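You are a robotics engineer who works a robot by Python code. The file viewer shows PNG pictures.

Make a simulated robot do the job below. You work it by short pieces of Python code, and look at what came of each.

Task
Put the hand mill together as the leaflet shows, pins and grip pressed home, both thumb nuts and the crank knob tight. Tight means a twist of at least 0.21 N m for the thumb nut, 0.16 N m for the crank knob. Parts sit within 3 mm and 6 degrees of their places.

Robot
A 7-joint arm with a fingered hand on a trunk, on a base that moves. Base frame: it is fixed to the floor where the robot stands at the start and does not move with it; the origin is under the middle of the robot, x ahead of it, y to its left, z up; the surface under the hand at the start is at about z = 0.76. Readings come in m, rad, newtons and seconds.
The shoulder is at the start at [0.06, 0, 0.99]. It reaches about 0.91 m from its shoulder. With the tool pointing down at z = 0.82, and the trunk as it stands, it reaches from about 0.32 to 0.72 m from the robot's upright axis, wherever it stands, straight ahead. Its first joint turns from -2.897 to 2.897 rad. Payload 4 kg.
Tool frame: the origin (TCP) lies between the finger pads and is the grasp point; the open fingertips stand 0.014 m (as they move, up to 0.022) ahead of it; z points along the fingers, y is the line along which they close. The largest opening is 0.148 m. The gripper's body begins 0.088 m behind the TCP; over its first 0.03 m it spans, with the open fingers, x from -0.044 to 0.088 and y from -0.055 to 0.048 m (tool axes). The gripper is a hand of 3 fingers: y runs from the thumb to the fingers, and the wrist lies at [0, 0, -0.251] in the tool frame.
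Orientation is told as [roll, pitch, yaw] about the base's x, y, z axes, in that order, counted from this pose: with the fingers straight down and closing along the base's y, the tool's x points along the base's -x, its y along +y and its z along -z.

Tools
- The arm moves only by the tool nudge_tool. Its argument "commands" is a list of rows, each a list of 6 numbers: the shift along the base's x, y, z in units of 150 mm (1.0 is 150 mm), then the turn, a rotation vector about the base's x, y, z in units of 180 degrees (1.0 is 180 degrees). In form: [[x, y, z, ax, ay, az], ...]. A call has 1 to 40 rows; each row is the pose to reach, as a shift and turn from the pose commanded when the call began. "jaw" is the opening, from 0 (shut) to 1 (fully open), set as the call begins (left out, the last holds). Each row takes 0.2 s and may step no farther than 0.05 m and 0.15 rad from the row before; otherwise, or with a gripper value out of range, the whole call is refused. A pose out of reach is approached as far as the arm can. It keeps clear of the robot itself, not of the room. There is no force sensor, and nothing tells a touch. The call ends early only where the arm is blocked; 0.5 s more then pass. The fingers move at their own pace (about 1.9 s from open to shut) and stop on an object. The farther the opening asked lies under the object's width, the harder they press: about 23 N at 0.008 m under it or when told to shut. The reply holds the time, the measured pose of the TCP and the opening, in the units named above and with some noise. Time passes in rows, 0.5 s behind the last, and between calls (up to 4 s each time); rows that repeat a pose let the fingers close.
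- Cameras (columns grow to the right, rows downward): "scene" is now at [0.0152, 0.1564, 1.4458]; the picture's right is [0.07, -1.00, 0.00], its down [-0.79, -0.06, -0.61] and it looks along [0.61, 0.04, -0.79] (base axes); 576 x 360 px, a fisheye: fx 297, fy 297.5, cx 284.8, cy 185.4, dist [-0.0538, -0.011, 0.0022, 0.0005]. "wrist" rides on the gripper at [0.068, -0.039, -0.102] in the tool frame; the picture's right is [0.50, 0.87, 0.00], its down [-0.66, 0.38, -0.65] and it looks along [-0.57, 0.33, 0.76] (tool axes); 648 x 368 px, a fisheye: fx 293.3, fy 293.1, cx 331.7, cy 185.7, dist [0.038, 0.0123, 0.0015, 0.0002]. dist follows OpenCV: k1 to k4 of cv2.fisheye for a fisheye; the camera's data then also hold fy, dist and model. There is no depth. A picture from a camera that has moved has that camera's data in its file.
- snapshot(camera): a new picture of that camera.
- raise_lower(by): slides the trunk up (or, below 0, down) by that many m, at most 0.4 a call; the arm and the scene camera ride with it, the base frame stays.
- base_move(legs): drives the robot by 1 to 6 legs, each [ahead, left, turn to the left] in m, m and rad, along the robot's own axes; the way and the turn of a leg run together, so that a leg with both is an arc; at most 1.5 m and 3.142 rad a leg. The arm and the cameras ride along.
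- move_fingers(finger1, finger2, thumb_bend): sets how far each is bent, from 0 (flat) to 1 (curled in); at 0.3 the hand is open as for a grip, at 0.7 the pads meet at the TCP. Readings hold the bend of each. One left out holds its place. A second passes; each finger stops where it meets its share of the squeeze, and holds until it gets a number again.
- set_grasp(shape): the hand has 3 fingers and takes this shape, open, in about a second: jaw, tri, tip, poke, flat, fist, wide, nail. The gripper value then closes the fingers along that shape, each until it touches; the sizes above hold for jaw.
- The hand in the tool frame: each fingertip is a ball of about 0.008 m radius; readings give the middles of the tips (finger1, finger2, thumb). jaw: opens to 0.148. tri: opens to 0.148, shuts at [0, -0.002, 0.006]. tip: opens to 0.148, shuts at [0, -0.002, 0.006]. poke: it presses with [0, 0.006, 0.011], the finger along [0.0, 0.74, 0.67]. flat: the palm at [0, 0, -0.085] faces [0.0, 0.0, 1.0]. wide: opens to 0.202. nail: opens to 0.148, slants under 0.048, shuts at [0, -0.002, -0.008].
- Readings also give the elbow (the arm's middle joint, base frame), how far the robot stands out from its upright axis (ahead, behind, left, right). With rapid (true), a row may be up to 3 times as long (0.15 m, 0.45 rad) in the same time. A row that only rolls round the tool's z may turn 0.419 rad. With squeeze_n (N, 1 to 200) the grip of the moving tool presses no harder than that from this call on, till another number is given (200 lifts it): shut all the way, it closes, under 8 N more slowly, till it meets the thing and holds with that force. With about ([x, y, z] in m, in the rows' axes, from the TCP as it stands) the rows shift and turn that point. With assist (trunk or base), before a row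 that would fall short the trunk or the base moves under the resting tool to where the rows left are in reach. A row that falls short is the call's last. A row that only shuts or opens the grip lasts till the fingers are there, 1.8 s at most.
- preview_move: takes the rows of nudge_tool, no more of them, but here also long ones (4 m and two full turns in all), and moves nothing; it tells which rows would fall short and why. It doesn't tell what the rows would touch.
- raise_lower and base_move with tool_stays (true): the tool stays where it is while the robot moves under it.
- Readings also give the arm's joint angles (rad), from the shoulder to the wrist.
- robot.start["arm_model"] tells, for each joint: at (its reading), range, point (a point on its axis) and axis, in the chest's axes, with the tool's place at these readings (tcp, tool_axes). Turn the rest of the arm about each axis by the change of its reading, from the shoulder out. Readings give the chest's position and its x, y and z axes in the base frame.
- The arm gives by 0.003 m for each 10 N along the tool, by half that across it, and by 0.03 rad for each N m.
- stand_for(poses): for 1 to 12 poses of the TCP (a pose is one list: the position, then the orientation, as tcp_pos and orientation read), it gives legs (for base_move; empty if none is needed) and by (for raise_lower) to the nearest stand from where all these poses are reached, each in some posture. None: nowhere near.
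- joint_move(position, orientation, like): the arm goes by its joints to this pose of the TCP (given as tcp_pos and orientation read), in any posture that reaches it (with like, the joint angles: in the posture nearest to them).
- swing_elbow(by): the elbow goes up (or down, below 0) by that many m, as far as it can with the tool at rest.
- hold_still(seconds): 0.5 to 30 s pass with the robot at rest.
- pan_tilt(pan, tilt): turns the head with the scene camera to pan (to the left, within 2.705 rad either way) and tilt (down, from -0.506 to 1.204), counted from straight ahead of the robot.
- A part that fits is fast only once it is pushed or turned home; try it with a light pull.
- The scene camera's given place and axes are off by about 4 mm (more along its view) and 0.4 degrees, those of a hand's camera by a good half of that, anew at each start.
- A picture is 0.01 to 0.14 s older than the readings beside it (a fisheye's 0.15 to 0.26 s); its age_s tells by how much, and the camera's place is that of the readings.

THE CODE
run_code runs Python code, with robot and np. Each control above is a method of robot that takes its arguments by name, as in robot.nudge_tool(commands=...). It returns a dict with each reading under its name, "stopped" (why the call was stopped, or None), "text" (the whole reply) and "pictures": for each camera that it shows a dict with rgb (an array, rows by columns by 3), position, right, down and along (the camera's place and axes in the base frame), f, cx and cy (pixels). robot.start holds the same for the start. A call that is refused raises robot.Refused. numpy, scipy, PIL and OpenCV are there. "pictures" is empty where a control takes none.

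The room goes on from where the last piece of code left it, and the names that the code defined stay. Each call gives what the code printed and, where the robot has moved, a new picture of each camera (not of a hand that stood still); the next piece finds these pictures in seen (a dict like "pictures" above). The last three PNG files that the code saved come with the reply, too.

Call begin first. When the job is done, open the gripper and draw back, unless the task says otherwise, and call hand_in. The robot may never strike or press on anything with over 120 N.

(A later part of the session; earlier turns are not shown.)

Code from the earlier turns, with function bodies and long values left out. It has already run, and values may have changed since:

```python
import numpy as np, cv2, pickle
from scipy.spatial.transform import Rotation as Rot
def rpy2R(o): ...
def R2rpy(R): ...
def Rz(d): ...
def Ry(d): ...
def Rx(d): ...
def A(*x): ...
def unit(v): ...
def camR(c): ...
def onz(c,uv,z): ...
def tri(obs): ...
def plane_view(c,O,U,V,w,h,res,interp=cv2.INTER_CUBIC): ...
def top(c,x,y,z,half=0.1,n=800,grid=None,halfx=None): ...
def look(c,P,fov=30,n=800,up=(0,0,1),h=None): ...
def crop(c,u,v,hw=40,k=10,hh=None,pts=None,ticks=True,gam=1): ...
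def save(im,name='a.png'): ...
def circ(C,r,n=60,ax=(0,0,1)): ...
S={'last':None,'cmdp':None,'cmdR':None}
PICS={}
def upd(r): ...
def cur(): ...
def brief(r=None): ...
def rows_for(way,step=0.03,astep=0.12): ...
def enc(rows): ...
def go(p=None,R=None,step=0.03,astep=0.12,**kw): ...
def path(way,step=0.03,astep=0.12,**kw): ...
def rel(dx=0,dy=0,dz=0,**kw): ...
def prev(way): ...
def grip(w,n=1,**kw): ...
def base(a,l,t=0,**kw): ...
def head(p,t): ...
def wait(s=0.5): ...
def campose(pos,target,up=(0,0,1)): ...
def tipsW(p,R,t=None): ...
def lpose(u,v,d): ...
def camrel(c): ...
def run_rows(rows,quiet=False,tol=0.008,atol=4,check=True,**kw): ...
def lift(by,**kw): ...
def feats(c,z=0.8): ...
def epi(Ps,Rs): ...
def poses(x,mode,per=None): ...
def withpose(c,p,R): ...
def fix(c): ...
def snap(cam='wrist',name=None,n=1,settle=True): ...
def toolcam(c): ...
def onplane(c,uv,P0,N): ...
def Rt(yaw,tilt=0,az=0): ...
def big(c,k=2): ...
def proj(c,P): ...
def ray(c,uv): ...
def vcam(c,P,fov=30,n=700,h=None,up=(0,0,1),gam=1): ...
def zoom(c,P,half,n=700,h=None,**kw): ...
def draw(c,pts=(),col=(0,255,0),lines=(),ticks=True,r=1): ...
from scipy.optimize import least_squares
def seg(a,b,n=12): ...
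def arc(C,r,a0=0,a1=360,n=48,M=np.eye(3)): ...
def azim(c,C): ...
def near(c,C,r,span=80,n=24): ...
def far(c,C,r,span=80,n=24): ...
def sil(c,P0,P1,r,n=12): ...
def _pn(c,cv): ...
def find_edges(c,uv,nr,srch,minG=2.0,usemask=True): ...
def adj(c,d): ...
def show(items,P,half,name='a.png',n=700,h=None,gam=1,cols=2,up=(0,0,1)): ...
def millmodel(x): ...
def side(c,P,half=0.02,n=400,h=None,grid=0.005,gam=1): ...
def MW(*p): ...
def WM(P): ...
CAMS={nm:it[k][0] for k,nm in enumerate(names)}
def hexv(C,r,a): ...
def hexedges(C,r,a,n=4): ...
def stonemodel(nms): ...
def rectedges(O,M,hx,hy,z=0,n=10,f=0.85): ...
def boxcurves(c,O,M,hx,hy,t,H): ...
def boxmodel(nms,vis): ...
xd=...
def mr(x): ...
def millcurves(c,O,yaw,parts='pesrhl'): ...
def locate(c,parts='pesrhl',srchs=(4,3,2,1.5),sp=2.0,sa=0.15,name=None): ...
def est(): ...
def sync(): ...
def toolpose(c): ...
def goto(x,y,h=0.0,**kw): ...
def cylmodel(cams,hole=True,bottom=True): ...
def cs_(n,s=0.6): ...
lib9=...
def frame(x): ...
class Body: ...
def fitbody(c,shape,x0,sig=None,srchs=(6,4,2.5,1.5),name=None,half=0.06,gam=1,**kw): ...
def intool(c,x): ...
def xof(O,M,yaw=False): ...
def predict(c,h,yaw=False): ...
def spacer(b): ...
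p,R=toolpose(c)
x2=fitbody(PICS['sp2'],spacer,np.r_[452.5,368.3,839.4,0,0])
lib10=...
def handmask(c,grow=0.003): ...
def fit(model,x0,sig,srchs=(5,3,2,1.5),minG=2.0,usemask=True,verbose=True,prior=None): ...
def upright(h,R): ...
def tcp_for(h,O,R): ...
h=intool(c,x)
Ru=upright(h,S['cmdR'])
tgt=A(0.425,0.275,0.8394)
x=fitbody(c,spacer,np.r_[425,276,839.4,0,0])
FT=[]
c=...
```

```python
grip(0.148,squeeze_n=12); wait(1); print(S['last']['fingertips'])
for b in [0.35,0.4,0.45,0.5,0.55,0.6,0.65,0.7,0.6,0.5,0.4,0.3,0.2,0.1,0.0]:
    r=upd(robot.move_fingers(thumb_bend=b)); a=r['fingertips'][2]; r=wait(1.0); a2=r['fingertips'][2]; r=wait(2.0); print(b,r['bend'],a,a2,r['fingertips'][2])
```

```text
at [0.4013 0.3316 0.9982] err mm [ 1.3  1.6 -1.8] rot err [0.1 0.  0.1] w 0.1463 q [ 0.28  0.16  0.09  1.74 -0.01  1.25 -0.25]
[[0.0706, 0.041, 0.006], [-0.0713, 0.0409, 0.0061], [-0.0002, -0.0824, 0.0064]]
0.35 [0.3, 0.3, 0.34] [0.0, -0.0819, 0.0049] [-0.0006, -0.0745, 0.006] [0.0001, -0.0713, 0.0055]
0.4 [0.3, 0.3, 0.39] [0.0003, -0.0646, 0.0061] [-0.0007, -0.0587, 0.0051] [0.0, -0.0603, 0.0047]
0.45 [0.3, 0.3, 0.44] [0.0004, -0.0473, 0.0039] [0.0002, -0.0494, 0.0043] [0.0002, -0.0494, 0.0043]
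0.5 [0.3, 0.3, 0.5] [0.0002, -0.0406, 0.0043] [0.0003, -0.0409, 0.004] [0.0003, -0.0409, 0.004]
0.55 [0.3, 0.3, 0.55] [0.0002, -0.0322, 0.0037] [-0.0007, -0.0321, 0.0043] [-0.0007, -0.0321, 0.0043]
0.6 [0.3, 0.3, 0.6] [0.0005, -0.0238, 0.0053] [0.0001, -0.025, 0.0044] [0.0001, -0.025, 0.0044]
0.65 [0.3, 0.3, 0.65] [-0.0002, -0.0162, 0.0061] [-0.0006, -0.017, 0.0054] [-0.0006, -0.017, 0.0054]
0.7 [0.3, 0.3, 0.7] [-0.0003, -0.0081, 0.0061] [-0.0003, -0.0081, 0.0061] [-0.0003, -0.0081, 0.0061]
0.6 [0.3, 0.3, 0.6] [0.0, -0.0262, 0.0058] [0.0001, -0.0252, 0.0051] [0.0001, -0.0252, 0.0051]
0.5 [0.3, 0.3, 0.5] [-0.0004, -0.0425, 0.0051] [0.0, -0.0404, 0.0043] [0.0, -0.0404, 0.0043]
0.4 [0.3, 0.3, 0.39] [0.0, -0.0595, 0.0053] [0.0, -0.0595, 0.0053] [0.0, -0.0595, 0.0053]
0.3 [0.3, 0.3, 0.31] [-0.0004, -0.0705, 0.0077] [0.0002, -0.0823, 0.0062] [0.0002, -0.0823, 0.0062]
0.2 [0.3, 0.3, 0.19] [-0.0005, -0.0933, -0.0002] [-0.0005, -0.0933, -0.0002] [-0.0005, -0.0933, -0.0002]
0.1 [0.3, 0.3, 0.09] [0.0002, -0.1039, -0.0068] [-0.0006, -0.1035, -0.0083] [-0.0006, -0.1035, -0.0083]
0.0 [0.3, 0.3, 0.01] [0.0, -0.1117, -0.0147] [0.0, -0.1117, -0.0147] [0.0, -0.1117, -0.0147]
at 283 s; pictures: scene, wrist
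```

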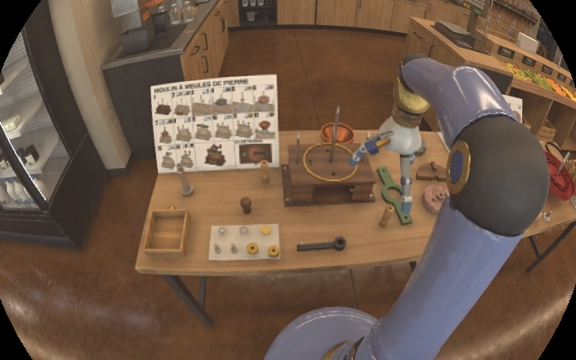

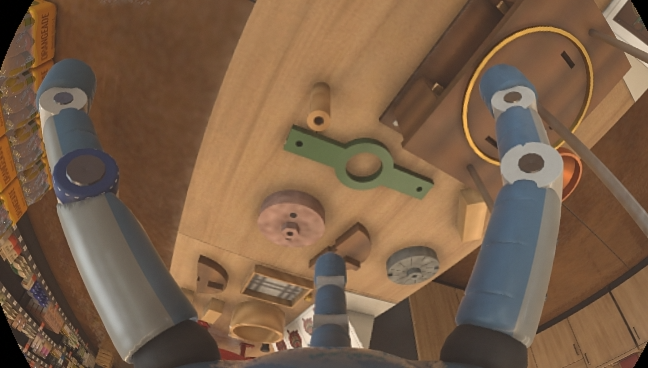

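```python
lib11=r'''
BR=np.array([[0,.1117],[.1,.1035],[.2,.0933],[.3,.0823],[.35,.0713],[.4,.060],[.45,.0494],[.5,.041],[.55,.032],[.6,.025],[.65,.017],[.7,.008]])
def bend_for(r): return float(np.interp(-r,-BR[:,1],BR[:,0]))
def fingers(f1=None,f2=None,th=None,t=1.5,quiet=False):
    kw={k:float(v) for k,v in dict(finger1=f1,finger2=f2,thumb_bend=th).items() if v is not None}
    r=upd(robot.move_fingers(**kw))
    if t: r=wait(t)
    if not quiet: tips()
    return r
def tips():
    r=S['last']; T=np.array(r['fingertips'])*1000; print('bend',r['bend'],'r',np.round(np.hypot(T[:,0],T[:,1]),1),'z',np.round(T[:,2],1),'w',r['grip_width'])
def yawpath(p,y0,y1,tilt=None):
    n=max(1,int(np.ceil(abs(y1-y0)/60))); p0=S['cmdp']; p=np.array(p,float)
    return [(p0+(p-p0)*i/n,Rt(y0+(y1-y0)*i/n)) for i in range(1,n+1)]
'''
open('lib11.py','w').write(lib11); exec(lib11)
grip(0.148)
go(A(0.36,0.45,1.0),Rt(-30))
goto(-0.05,0.62)
DO=xd[:3]/1000; DM=Rz(xd[3])
pg=DO+DM@A(0.058,0,0); pg[2]=0.786
w=yawpath(pg+A(0,0,0.13),-30,94.1)
prev(w+[(pg,None)])
```

```text
at [0.4013 0.3316 0.9981] err mm [ 1.3  1.6 -1.9] rot err [0.1 0.  0.1] w 0.1474 q [ 0.28  0.16  0.09  1.74 -0.01  1.25 -0.25]
at [0.3606 0.4509 0.9991] err mm [ 0.6  0.9 -0.9] rot err [-0.2 -0.3  0.3] w 0.1474 q [ 0.15  0.02  0.26  1.91 -0.01  1.22 -0.94]
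t 288.1 tcp [0.3693, 0.6576, 0.9996] rpy [  0.1  -0.4 -29.7] w 0.1474 bend [0.3, 0.3, 0.27] q [ 0.15  0.02  0.26  1.91 -0.01  1.22 -0.94] stop None
[-0.0469, 0.616, 0.003]
every row is in reach
fingertips at the last pose, as now bent (base frame): [[0.399, 0.821, 0.78], [0.389, 0.964, 0.78], [0.517, 0.901, 0.78]]
at 289 s; pictures: scene, wrist
```

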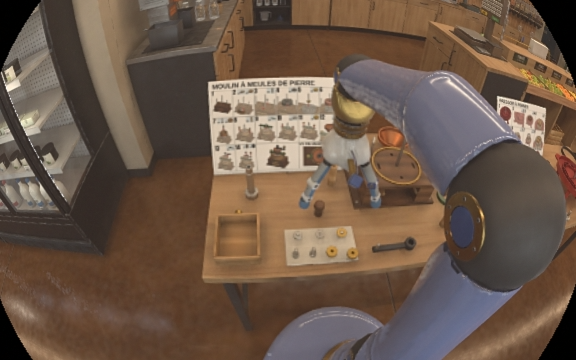

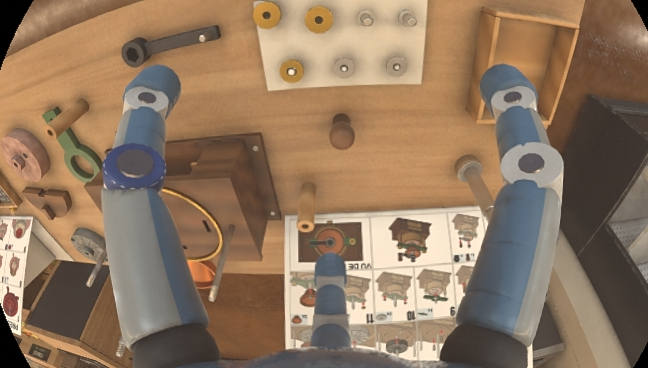

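```python
path(w)
fingers(0.27,0.27,0.45,2.5)
go(pg+A(0,0,0.05),step=0.02)
def drawer(b,H=39.4):
    return boxcurves(b.c,b.O,b.M,68.5,58.5,5.5,H)
c=snap('wrist','d1',n=2); x=fitbody(c,drawer,np.r_[xd[:3],0,0,xd[3]],[3,3,.5,.1,.1,2],(3,2,1.5),name='a.png',half=0.12)
print(toolpose(c)[0]-S['cmdp']); print(intool(c,x))
```

```text
at [0.4351 0.8953 0.9159] err mm [-0.5  1.1 -0.1] rot err [-0.2 -0.1  0.3] w 0.1474 q [-0.15  0.58  0.64  1.49 -0.37  1.19 -2.37]
bend [0.27, 0.27, 0.33] r [85.6 85.7 68.1] z [5.3 3.9 7.8] w 0.1186
at [0.436  0.8934 0.8369] err mm [ 0.4 -0.8  0.9] rot err [-0.1 -0.2 -0. ] w 0.1153 q [-0.17  0.68  0.59  1.59 -0.44  1.   -2.31]
fit n 68 of 90 med 0.18 in0.5 0.87 sd [0.07 0.09 0.17 0.09 0.08 0.08]
body [378.79 890.57 799.31   0.02  -0.11   3.96]
[0.0006 0.0002 0.    ]
(array([-0.0004,  0.0577,  0.0365]), array([[ 0.0019, -1.    ,  0.0038],
       [-1.    , -0.0019, -0.0026],
       [ 0.0026, -0.0038, -1.    ]]))
at 299 s; pictures: scene, wrist, a.png
```

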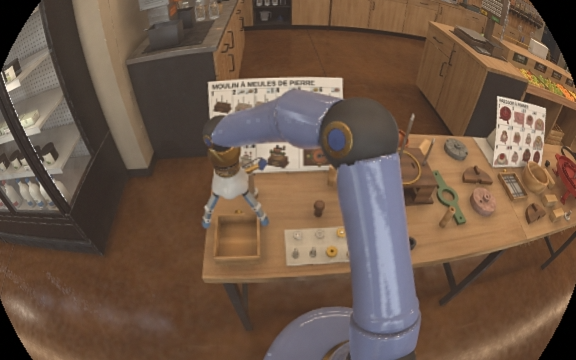

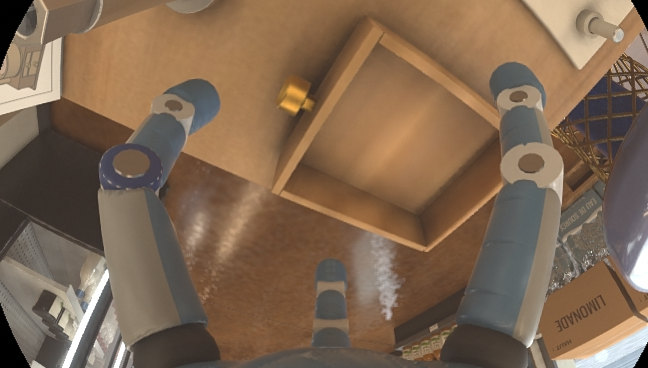

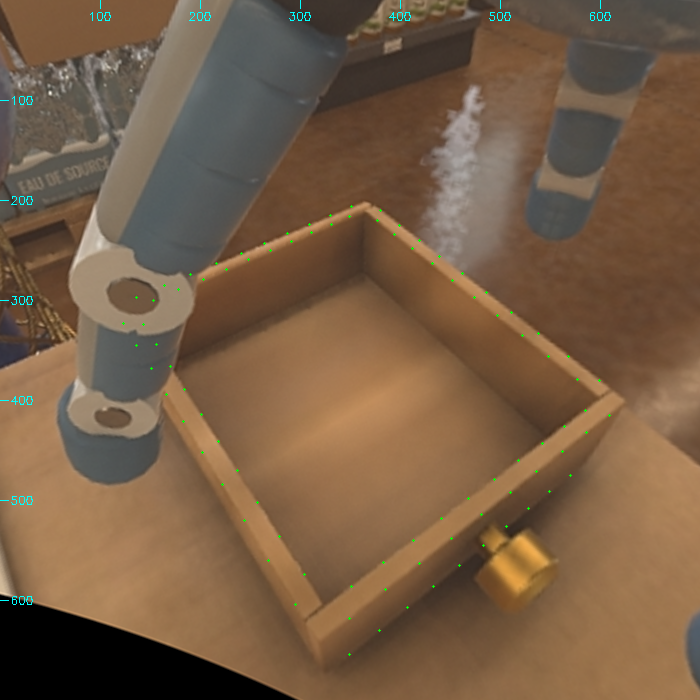

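```python
fingers(None,None,0.44,3)
go(A(pg[0],pg[1],0.788),step=0.012); tips()
c=snap('wrist','d2'); xb=fitbody(c,drawer,x,[3,3,.5,.1,.1,2],(3,2,1.5))
fingers(0.31,0.31,0.48,3)
c=snap('wrist','d3'); xb=fitbody(c,drawer,x,[3,3,.5,.1,.1,2],(3,2,1.5))
save(np.vstack([big(PICS['d2']),big(c)]))
```

```text
bend [0.27, 0.27, 0.41] r [85.6 85.7 50.9] z [5.3 3.9 4.5] w 0.1044
at [0.4345 0.895  0.7876] err mm [-1.1  0.8 -0.4] rot err [-0.1 -0.2 -0. ] w 0.1044 q [-0.2   0.76  0.56  1.62 -0.48  0.9  -2.28]
bend [0.27, 0.27, 0.41] r [85.6 85.7 49.8] z [5.3 3.9 4.9] w 0.1044
fit n 55 of 90 med 0.16 in0.5 0.91 sd [0.08 0.15 0.18 0.09 0.07 0.08]
body [377.8  890.68 798.74  -0.02  -0.1    4.09]
bend [0.31, 0.31, 0.44] r [80.4 79.1 45. ] z [6.7 5.7 4.5] w 0.0948
fit n 53 of 90 med 0.16 in0.5 0.94 sd [0.07 0.13 0.17 0.1  0.07 0.08]
body [377.91 890.43 798.89  -0.    -0.11   4.08]
at 309 s; pictures: scene, wrist, a.png
```

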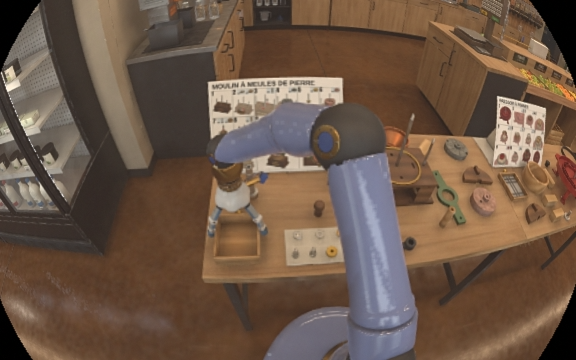

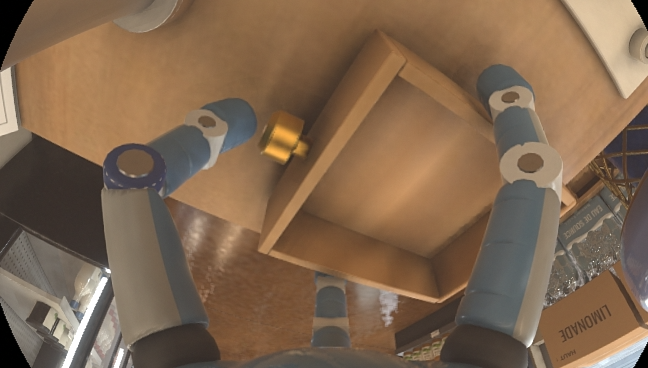

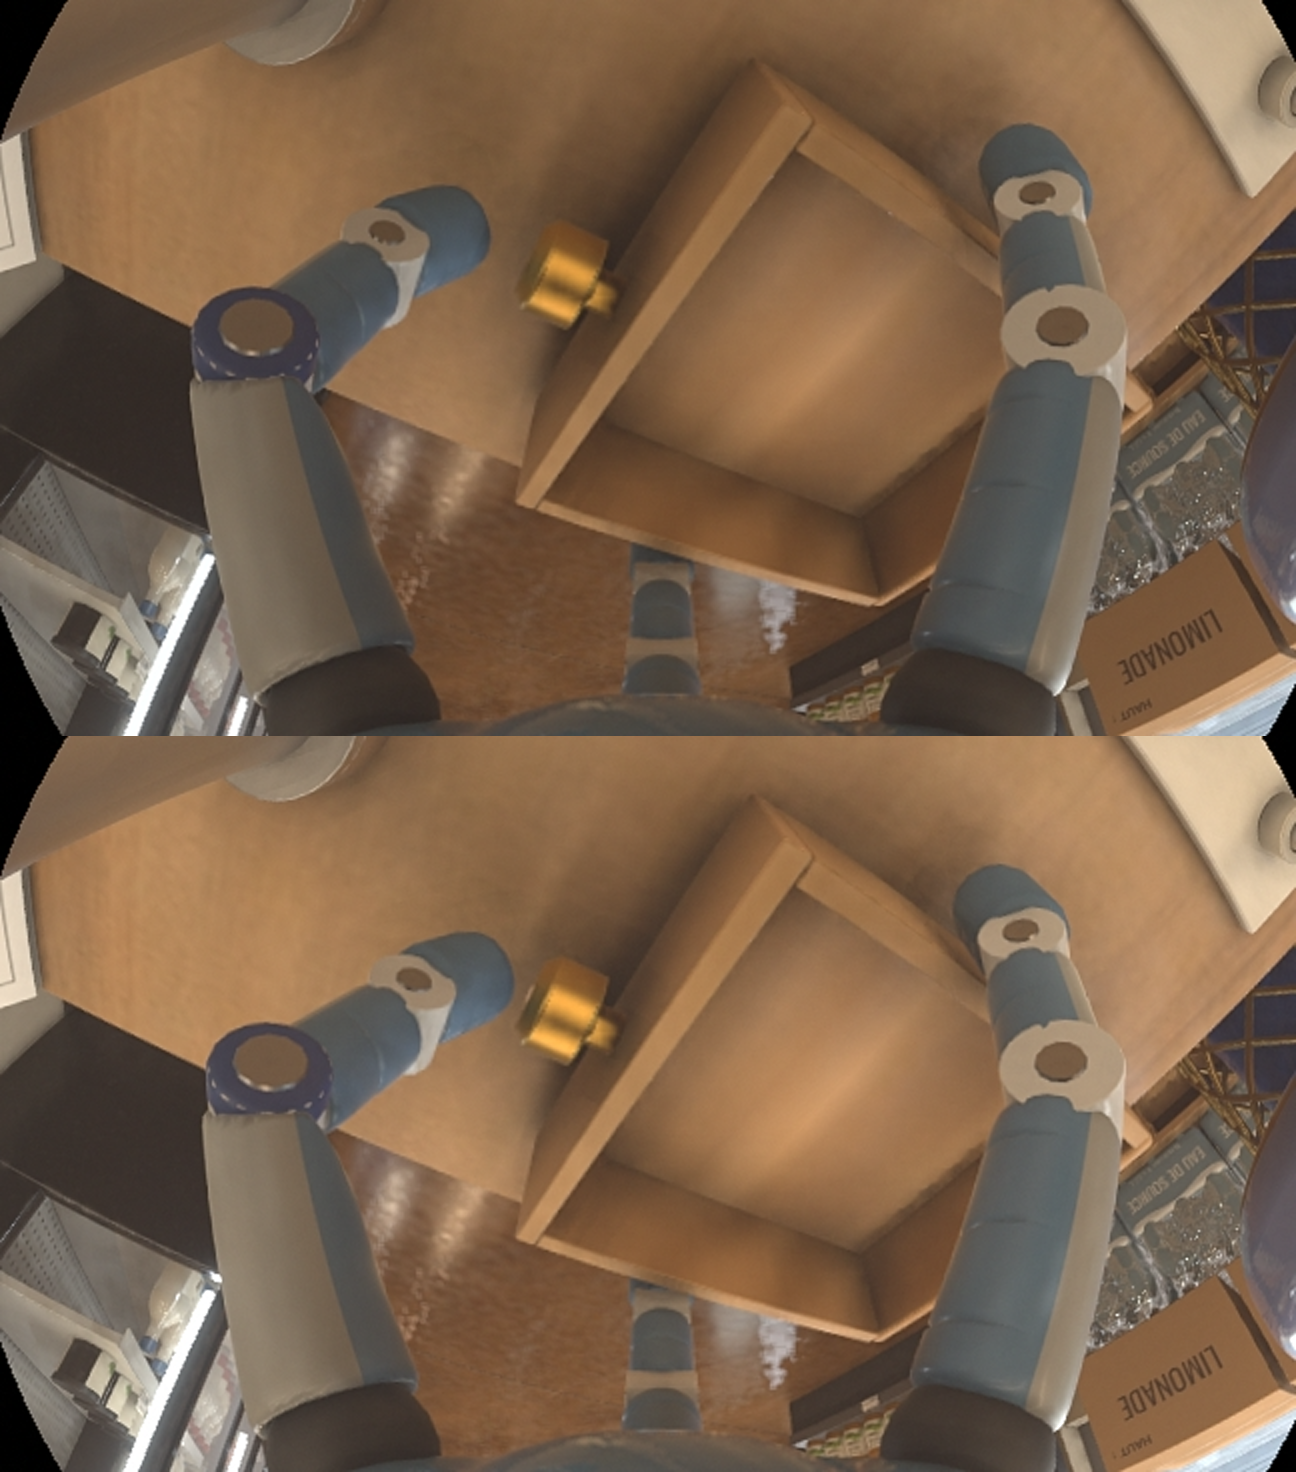

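```python
fingers(0.42,0.42,0.6,3)
c=snap('wrist','d4'); xb=fitbody(c,drawer,xb,[3,3,1,1,1,2],(5,3,2,1.5)); tips()
rel(dz=0.015,step=0.005); 
c=snap('wrist','d5'); xb=fitbody(c,drawer,xb+A(0,0,15,0,0,0),[3,3,5,3,3,2],(8,5,3,2,1.5),name='a.png',half=0.12); tips(); hd=intool(c,xb); print(hd)
```

```text
bend [0.33, 0.34, 0.62] r [76.5 75.3 19.3] z [6.  5.9 4.7] w 0.0736
fit n 26 of 90 med 0.13 in0.5 0.96 sd [0.3  0.35 0.75 0.57 0.27 0.32]
body [378.61 889.7  799.1    0.01  -0.21   4.02]
bend [0.33, 0.34, 0.62] r [76.5 75.3 19.3] z [6.  5.9 4.7] w 0.0736
at [0.4355 0.8944 0.8025] err mm [-0.1  0.2 -0.5] rot err [-0.1  0.1 -0. ] w 0.0786 q [-0.18  0.74  0.57  1.61 -0.47  0.94 -2.29]
Traceback (most recent call last):
  File "code41", line 4, in <module>
    c=snap('wrist','d5'); xb=fitbody(c,drawer,xb+A(0,0,15,0,0,0),[3,3,5,3,3,2],(8,5,3,2,1.5),name='a.png',half=0.12); tips(); hd=intool(c,xb); print(hd)
                             ~~~~~~~^^^^^^^^^^^^^^^^^^^^^^^^^^^^^^^^^^^^^^^^^^^^^^^^^^^^^^^^^^^^^^^^^^^^^^^^^^^^^^^^
ValueError: operands could not be broadcast together with shapes (100,2) (90,2)
at 315 s; pictures: scene, wrist
```

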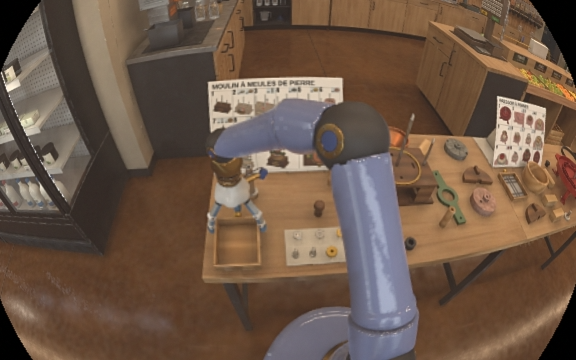

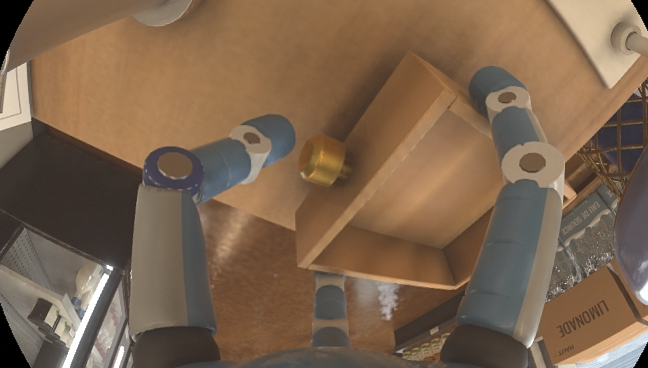

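```python
def mkbox(H,vis):
    def f(b):
        bb=rectedges(b.O,b.M,68.5,58.5,-H)
        return rectedges(b.O,b.M,68.5,58.5)+rectedges(b.O,b.M,63,53)+[bb[i] for i in vis]
    return f
def pnp(c,Pb,uv,x0):
    f=lambda x:(lambda O,M:(proj(c,O+np.array(Pb)/1000@M.T)-np.array(uv)).ravel())(*frame(x))
    r=least_squares(f,np.array(x0,float)); print('pnp',np.round(r.x,1),'res',np.round(np.abs(r.fun).max(),1)); return r.x
c=PICS['d5']; tips()
x=pnp(c,[(68.5,-58.5,0),(68.5,58.5,0),(-68.5,58.5,0),(68.5,-58.5,-39.4)],[(452,90),(298,268),(457,289),(411,52)],[355,890,810,0,-5,4])
xb=fitbody(c,mkbox(39.4,[0]),x,[3,3,5,3,3,2],(3,2,1.5),name='a.png',half=0.12)
save(big(PICS['d4']),'b.png')
```

```text
bend [0.33, 0.34, 0.6] r [76.5 74.6 26.6] z [6.  7.8 5. ] w 0.0778
pnp [354.9 888.4 806.7   0.9  -7.7   4.4] res 1.2
fit n 46 of 90 med 0.15 in0.5 0.89 sd [0.17 0.19 0.37 0.24 0.13 0.13]
body [356.66 888.54 807.49  -0.12  -6.78   4.85]
at 315 s; pictures: a.png, b.png
```

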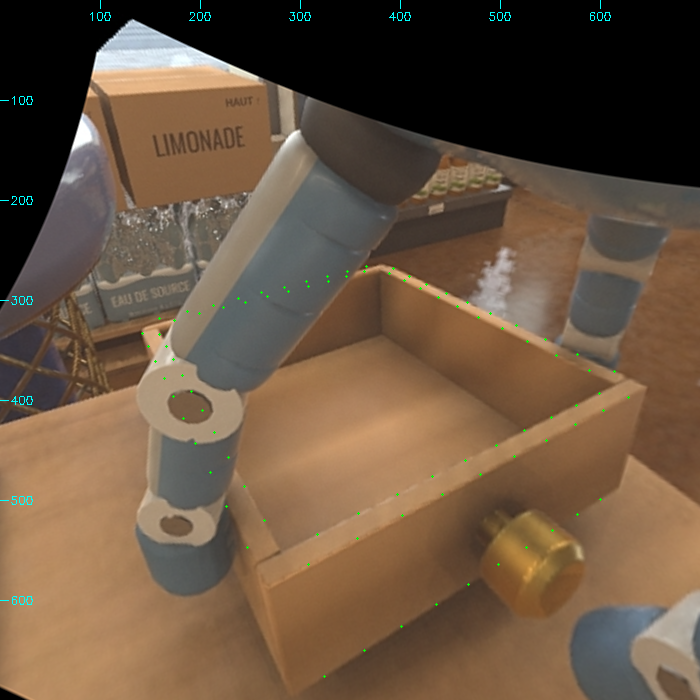

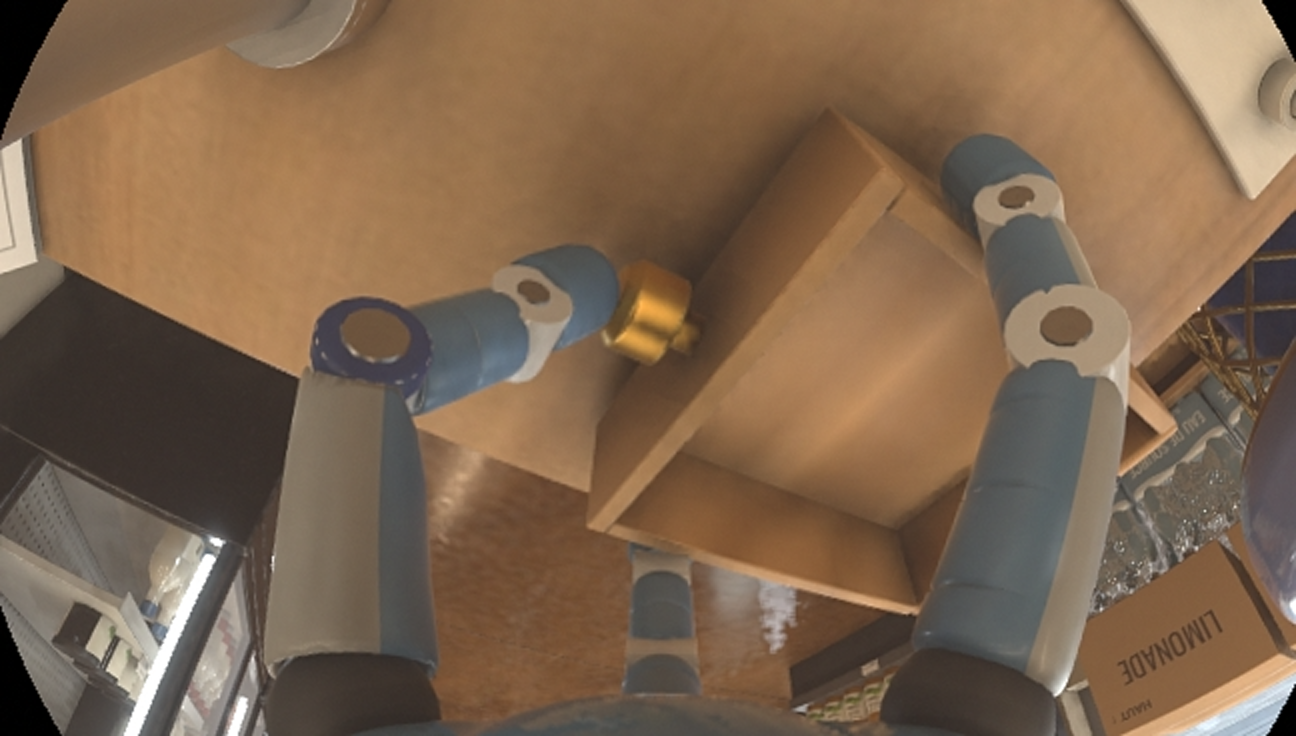

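```python
rel(dz=-0.015,step=0.005)
fingers(0.27,0.27,0.55,2)
drawer=mkbox(39.4,[0])
c=snap('wrist','d6'); xb=fitbody(c,drawer,[357,888.5,799.3,0,0,4.5],[3,3,.5,.1,.1,2],(5,3,2,1.5),name='a.png',half=0.12)
print(intool(c,xb))
fingers(None,None,0.42,3)
O,M=frame(xb); off=toolpose(c)[0]-S['cmdp']
pg=O+M@A(0.055,0,0)-off; pg[2]=0.7865
go(pg,Rt(90+xb[5]),step=0.008)
c=snap('wrist','d7'); xb=fitbody(c,drawer,xb,[3,3,.5,.1,.1,2],(3,2,1.5)); print(intool(c,xb))
```

```text
at [0.4347 0.895  0.7896] err mm [-0.9  0.8  1.6] rot err [-0.2  0.3  0.1] w 0.0777 q [-0.19  0.76  0.56  1.62 -0.48  0.91 -2.28]
bend [0.27, 0.27, 0.55] r [84.5 84.7 32.2] z [4.3 4.1 4.5] w 0.0901
fit n 48 of 90 med 0.16 in0.5 0.90 sd [0.13 0.16 0.16 0.09 0.08 0.09]
body [356.48 889.15 798.77   0.02   0.04   4.4 ]
(array([ 0.0007,  0.0787, -0.0102]), array([[-0.0042, -1.    ,  0.0054],
       [-1.    ,  0.0043,  0.0033],
       [-0.0033, -0.0054, -1.    ]]))
bend [0.27, 0.27, 0.41] r [84.5 84.7 53.9] z [4.3 4.1 4.3] w 0.107
at [0.412  0.8925 0.7862] err mm [ 0.   0.4 -0.3] rot err [-0.1  0.2 -0.3] w 0.107 q [-0.19  0.71  0.56  1.72 -0.48  0.86 -2.24]
fit n 57 of 90 med 0.15 in0.5 0.95 sd [0.07 0.13 0.17 0.09 0.07 0.08]
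body [357.11 889.03 798.5   -0.     0.04   4.22]
(array([ 0.0002,  0.0554, -0.0126]), array([[-0.0026, -1.    ,  0.0034],
       [-1.    ,  0.0026,  0.0029],
       [-0.0029, -0.0034, -1.    ]]))
at 326 s; pictures: scene, wrist, a.png
```

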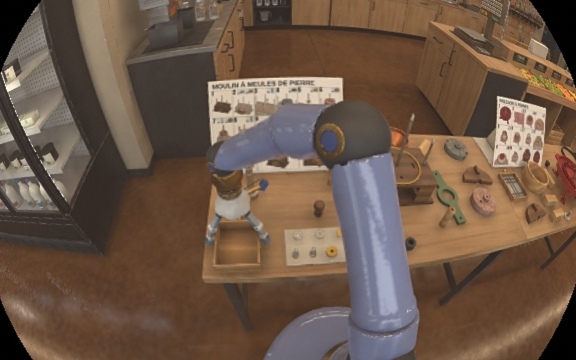

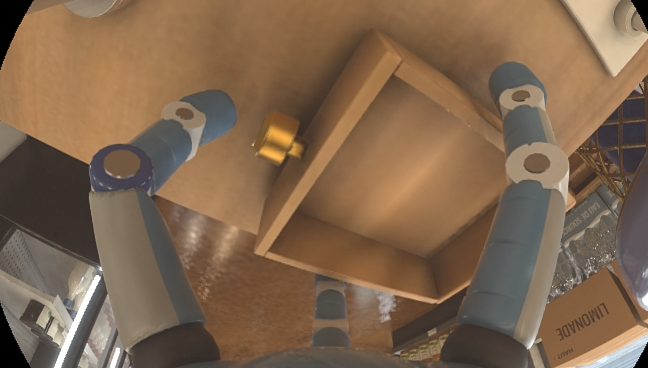

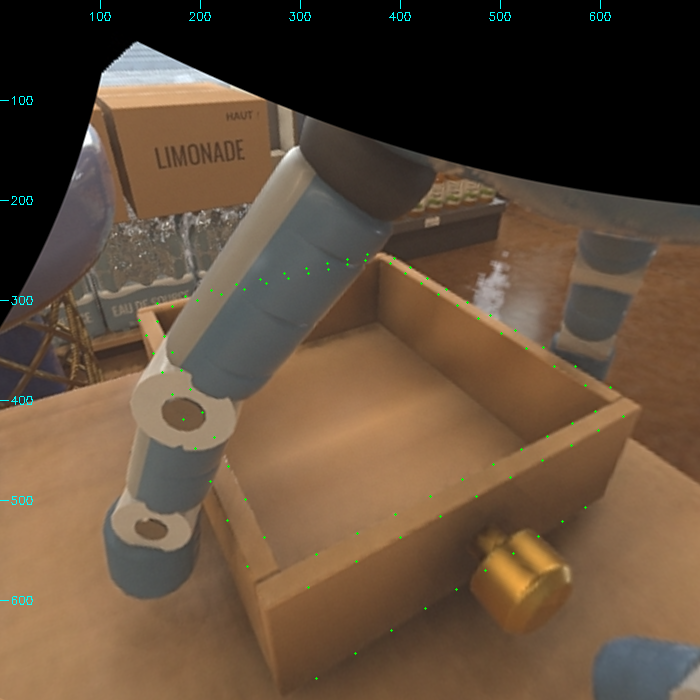

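```python
fingers(0.42,0.42,None,3)
c=snap('wrist','d8'); xb=fitbody(c,drawer,xb,[3,3,.5,.5,.5,2],(5,3,2,1.5)); print(intool(c,xb)[0])
fingers(None,None,0.47,3)
fingers(None,None,0.51,3)
c=snap('wrist','d9'); xb=fitbody(c,drawer,xb,[3,3,.5,.5,.5,2],(5,3,2,1.5),name='a.png',half=0.12); print(intool(c,xb)[0])
```

```text
bend [0.34, 0.33, 0.41] r [74.6 77.1 56.4] z [7.3 5.8 4.3] w 0.0974
fit n 54 of 90 med 0.15 in0.5 0.96 sd [0.11 0.16 0.32 0.24 0.09 0.09]
body [358.68 889.9  798.64  -0.08  -0.03   4.92]
[-0.0006  0.0538 -0.0127]
bend [0.34, 0.33, 0.47] r [74.6 77.1 44.5] z [7.3 5.8 4. ] w 0.0888
bend [0.34, 0.33, 0.54] r [74.9 77.  33.6] z [6.5 5.1 4.2] w 0.0812
fit n 37 of 90 med 0.17 in0.5 0.89 sd [0.16 0.23 0.4  0.3  0.16 0.18]
body [359.6  890.07 798.65  -0.07   0.1    4.96]
[-0.0007  0.0529 -0.0128]
at 339 s; pictures: scene, wrist, a.png
```

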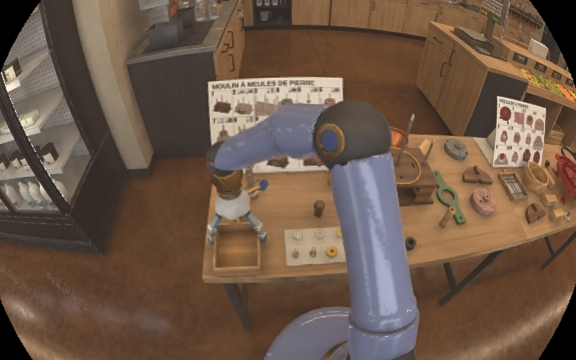

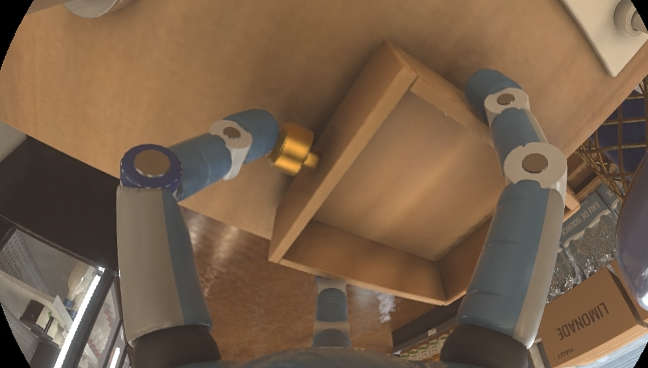

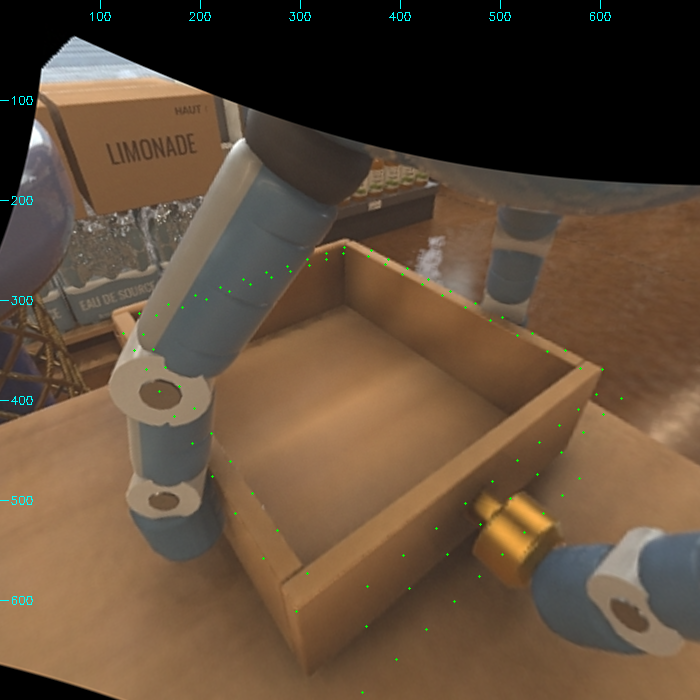

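```python
def scanfit(c,shape,x0,dirv,rng,sig,**kw):
    best=None
    for s in rng:
        x=np.array(x0,float); x[:len(dirv)]+=s*np.array(dirv)
        cvs=shape(Body(c,*frame(x))); pn=[_pn(c,cv) for cv in cvs]; uv=np.vstack([p[0] for p in pn]); nr=np.vstack([p[1] for p in pn])
        e,ok,g=find_edges(c,uv,nr,1.0,2,False); sc=(np.minimum(g,12)*ok).sum()
        if best is None or sc>best[0]: best=(sc,x)
    return fitbody(c,shape,best[1],sig,**kw)
xb=scanfit(c,drawer,xb,Rz(4.9)@A(1,0,0),np.arange(-20,5,0.7),[3,3,.5,.5,.5,2],srchs=(3,2,1.5)); hd=intool(c,xb); print(hd[0])
rel(dz=0.010,step=0.004)
c=snap('wrist','d10'); xb=fitbody(c,drawer,predict(c,hd,True),[3,3,5,3,3,2],(8,5,3,2,1.5),name='a.png',half=0.12); tips(); hd=intool(c,xb); print(hd)
```

```text
fit n 52 of 90 med 0.16 in0.5 0.87 sd [0.15 0.2  0.36 0.26 0.11 0.12]
body [349.19 889.16 798.8   -0.14   0.05   5.12]
[-0.0006  0.0634 -0.0129]
at [0.4122 0.8926 0.7954] err mm [ 0.2  0.5 -1.1] rot err [-0.2  0.1 -0.3] w 0.0798 q [-0.19  0.7   0.57  1.71 -0.47  0.88 -2.25]
fit n 52 of 90 med 0.17 in0.5 0.92 sd [0.18 0.21 0.46 0.32 0.12 0.13]
body [346.94 888.87 805.31  -0.26  -2.82   5.17]
bend [0.34, 0.33, 0.54] r [74.9 77.  31.4] z [6.5 5.1 2.4] w 0.0797
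(array([-0.0005,  0.0661, -0.0103]), array([[-0.0193, -0.9998, -0.004 ],
       [-0.9986,  0.0191,  0.0498],
       [-0.0497,  0.005 , -0.9988]]))
at 340 s; pictures: scene, wrist, a.png
```

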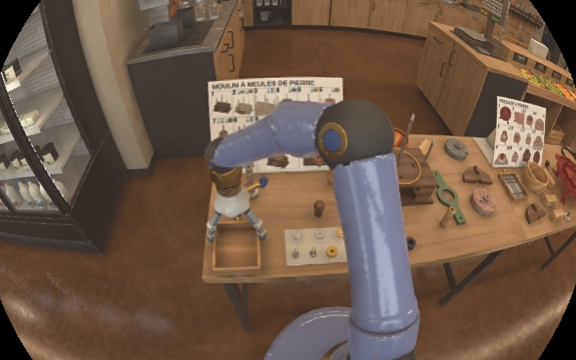

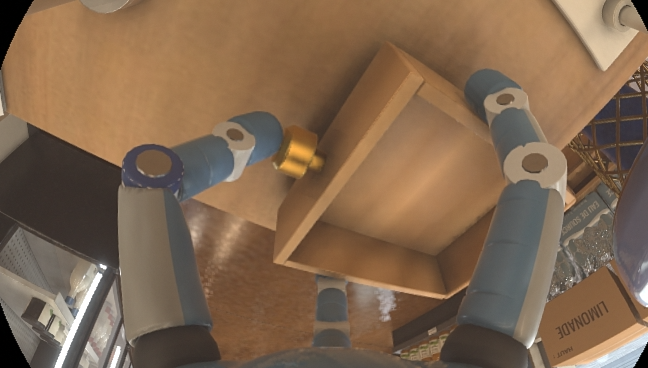

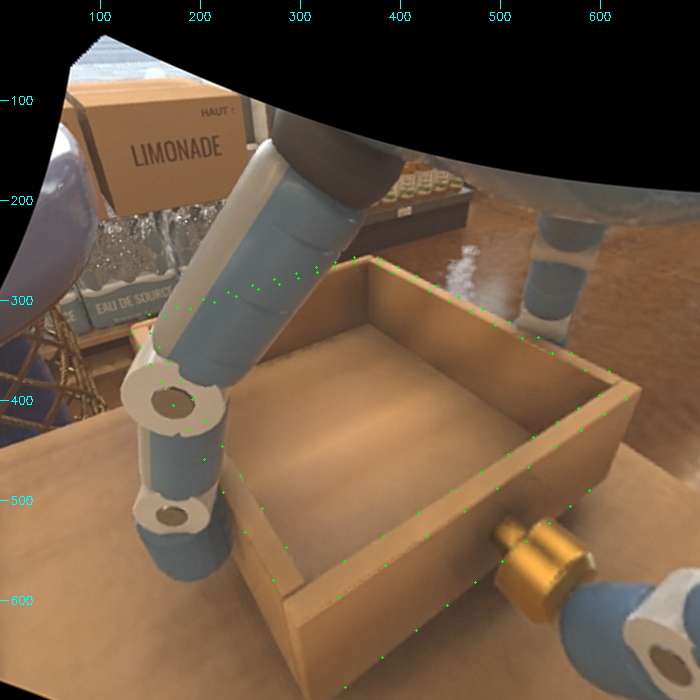

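```python
for i in range(3):
    wait(2); c=snap('wrist','d11'); xb=fitbody(c,drawer,predict(c,hd,True),[3,3,5,3,3,2],(5,3,2,1.5),verbose=False); tips(); hd=intool(c,xb); print(hd[0]*1000)
```

```text
body [346.82 888.67 804.95   0.18  -2.96   4.98]
bend [0.34, 0.33, 0.54] r [74.9 77.  31.4] z [6.5 5.1 2.4] w 0.0797
[-0.286  66.2174 -9.9509]
body [346.75 888.72 804.8    0.28  -2.95   4.98]
bend [0.34, 0.33, 0.54] r [74.9 77.  31.4] z [6.5 5.1 2.4] w 0.0797
[-0.3436 66.2907 -9.803 ]
body [346.81 888.69 804.95   0.15  -2.95   4.99]
bend [0.34, 0.33, 0.54] r [74.9 77.  31.4] z [6.5 5.1 2.4] w 0.0797
[-0.3042 66.2229 -9.9497]
at 348 s; pictures: scene, wrist
```

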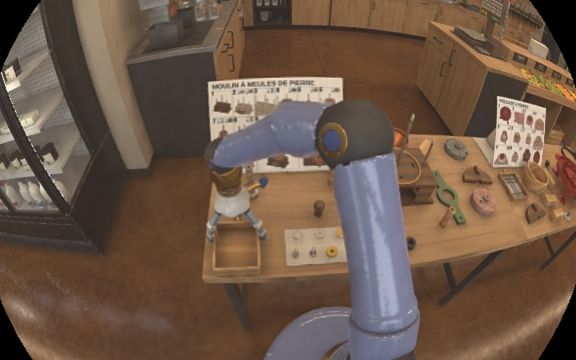

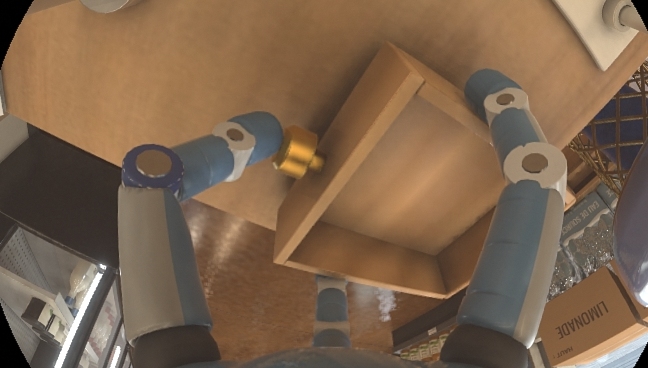

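```python
rel(dx=0.02,dz=0.02,step=0.006)
c=snap('wrist','d12'); xb=fitbody(c,drawer,predict(c,hd,True),[3,3,5,3,3,2],(5,3,2,1.5)); hd=intool(c,xb); print(hd[0]*1000)
assert abs(xb[4])<5
def pose_for(h,O,M):
    R=M@h[1].T; return np.array(O)-R@h[0],R
way=[pose_for(hd,[0.37,0.885,0.90],Rz(5)),pose_for(hd,[0.38,0.76,0.915],Rz(5))]
path(way,step=0.012,astep=0.05)
c=snap('wrist','d13'); xb=fitbody(c,drawer,predict(c,hd,True),[3,3,5,3,3,2],(5,3,2,1.5)); hd=intool(c,xb); print(hd[0]*1000); tips()
```

```text
at [0.4321 0.8915 0.8164] err mm [ 0.1 -0.6 -0.1] rot err [-0.2  0.2 -0.3] w 0.0797 q [-0.17  0.7   0.59  1.62 -0.46  0.96 -2.3 ]
fit n 51 of 90 med 0.14 in0.5 0.86 sd [0.35 0.47 0.94 0.63 0.19 0.29]
body [366.31 887.56 825.77   0.23  -3.05   5.06]
[-0.2518 66.3396 -9.7895]
at [0.4461 0.7642 0.9018] err mm [ 0.5 -0.2  0.2] rot err [-0.1  0.1 -0.1] w 0.0791 q [ 0.17  0.5   0.66  1.67 -0.31  1.14 -2.63]
fit n 50 of 90 med 0.24 in0.5 0.90 sd [0.41 0.48 0.94 0.63 0.18 0.3 ]
body [380.51 761.12 914.42  -0.48  -0.35   5.13]
[-0.0751 66.4561 -9.7555]
bend [0.34, 0.33, 0.54] r [74.9 77.  31.4] z [6.5 5.1 2.4] w 0.0791
at 354 s; pictures: scene, wrist
```

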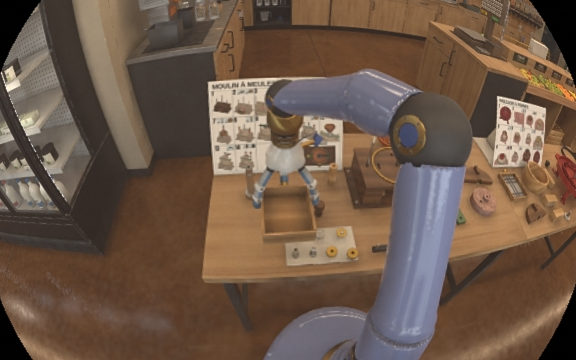

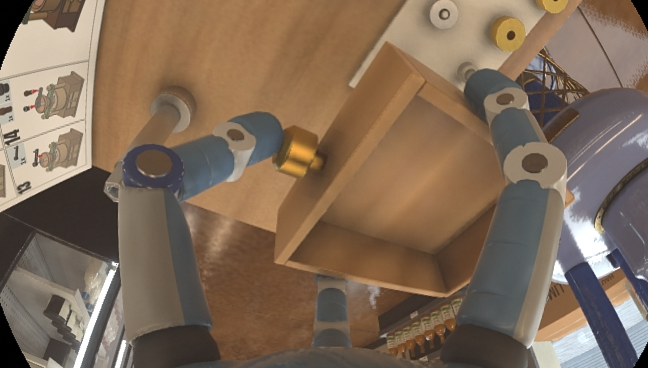

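```python
Pc=A(0.36,0.47,0.77)
C1=zoom(PICS['tray1'],Pc,0.09,700,500); C2=zoom(PICS['m1'],Pc,0.09,700,500); C3=zoom(CAMS['cal3'],Pc,0.09,700,500); C4=zoom(PICS['tray2'],Pc,0.09,700,500)
save(np.vstack([np.hstack([draw(C1),draw(C2)]),np.hstack([draw(C3),draw(C4)])]))
```

```text
at 354 s; pictures: a.png
```

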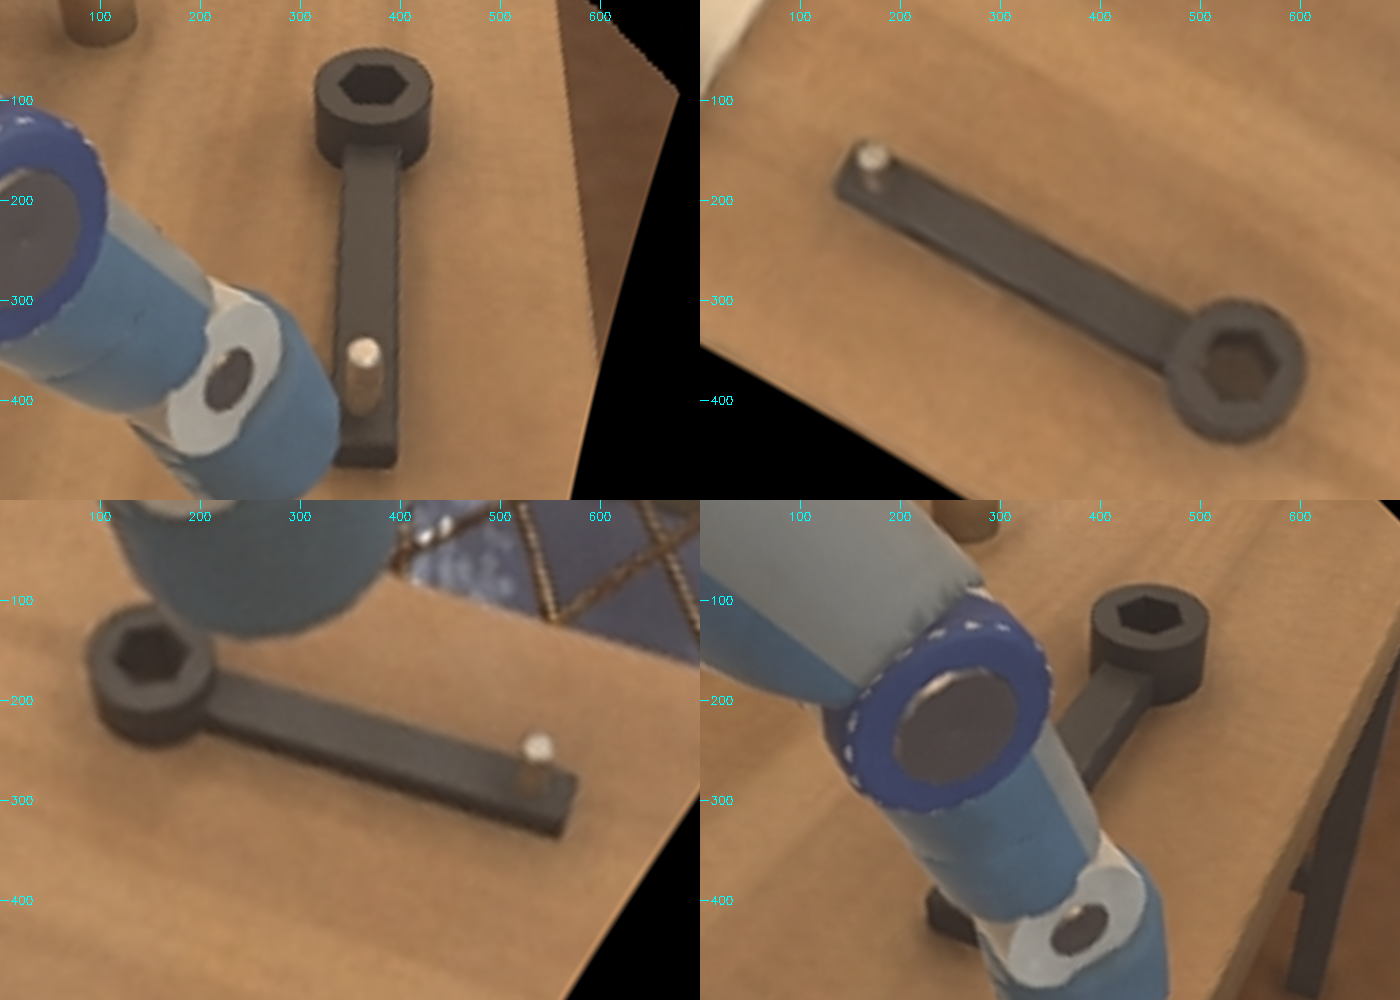

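```python
Ph=tri([(C1,(373,85)),(C2,(537,366)),(C3,(152,157)),(C4,(450,115))]); Pp=tri([(C1,(364,351)),(C2,(173,157)),(C3,(538,247))]); print(Ph,Pp); print(WM(Ph[0]),WM(Pp[0]))
way=[pose_for(hd,[0.38+0.02*i/4,0.76-0.10*i/4,0.915],Rz(5-181.6*i/4)) for i in range(1,5)]
path(way,step=0.012,astep=0.07)
c=snap('wrist','d14'); xb=fitbody(c,drawer,predict(c,hd,True),[3,3,5,3,3,2],(5,3,2,1.5)); hd=intool(c,xb); print(hd[0]*1000); tips()
```

```text
(array([0.3595, 0.4137, 0.7786]), [[0.5, -0.6], [1.0, -2.9], [-0.2, -0.4], [1.5, 1.7]]) (array([0.3512, 0.5168, 0.7896]), [[2.6, -0.7], [1.3, -0.9], [1.0, 1.3]])
[-224.6815    0.404   -75.7034] [-226.8626  103.7723  -64.667 ]
at [0.3341 0.6583 0.9015] err mm [-0.2  1.   0.2] rot err [-0.2  0.1 -0.2] w 0.0869 q [ 0.18 -0.01  0.31  2.26 -0.01  0.83  0.1 ]
fit n 16 of 90 med 0.19 in0.5 0.75 sd [0.85 0.67 2.16 1.73 0.54 0.18]
body [ 399.04  660.92  913.96    0.15    0.49 -175.74]
[-0.3173 65.8016 -9.6061]
bend [0.34, 0.33, 0.44] r [75.  75.6 42.9] z [6.8 5.6 6.5] w 0.0869
at 365 s; pictures: scene, wrist
```

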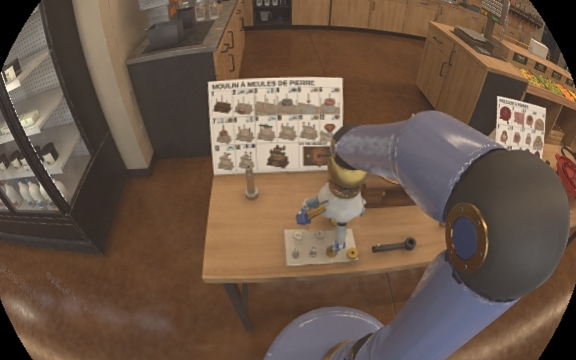

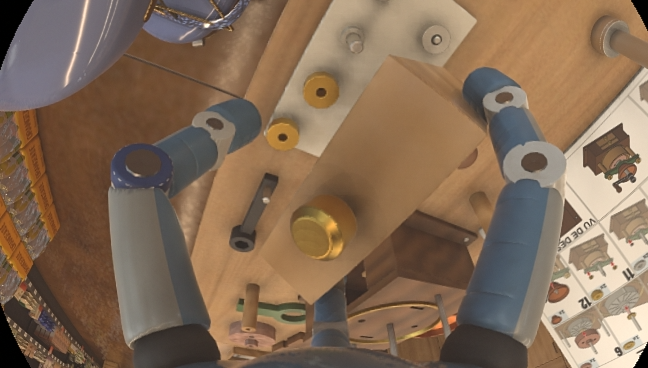

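```python
c=PICS['d14']
x=pnp(c,[(68.5,-58.5,0),(68.5,58.5,0),(68.5,58.5,-39.4),(68.5,-58.5,-39.4),(90.5,0,-19.7)],[(485,130),(311,305),(263,253),(389,56),(313,237)],[390,660,890,0,40,-176])
O,M=frame(x); corners=np.array([(a,b,z) for a in(68.5,-68.5) for b in(58.5,-58.5) for z in(0,-39.4)])
print(O+corners/1000@M.T); print(tipsW(*toolpose(c)))
s=snap('scene',n=3,settle=False)
v=zoom(s,[0.40,0.66,0.85],0.2,700); v2=zoom(c,O,0.12,700)
Wc=O+corners/1000@M.T; L=[Wc[[0,1,3,2,0]],Wc[[4,5,7,6,4]]]+[Wc[[i,i+4]] for i in range(4)]
save([draw(v),draw(v2,lines=L)])
```

```text
pnp [ 397.9  659.4  879.9   -4.3   51.1 -177.5] res 2.4
[[0.3584 0.6003 0.9351]
 [0.3278 0.5977 0.9105]
 [0.3515 0.717  0.9314]
 [0.3209 0.7144 0.9068]
 [0.4442 0.6019 0.8283]
 [0.4136 0.5993 0.8037]
 [0.4373 0.7186 0.8246]
 [0.4067 0.716  0.8   ]]
[[0.3677 0.7255 0.8958]
 [0.3747 0.5946 0.8972]
 [0.2915 0.6566 0.8915]]
at 365 s; pictures: a.png
```

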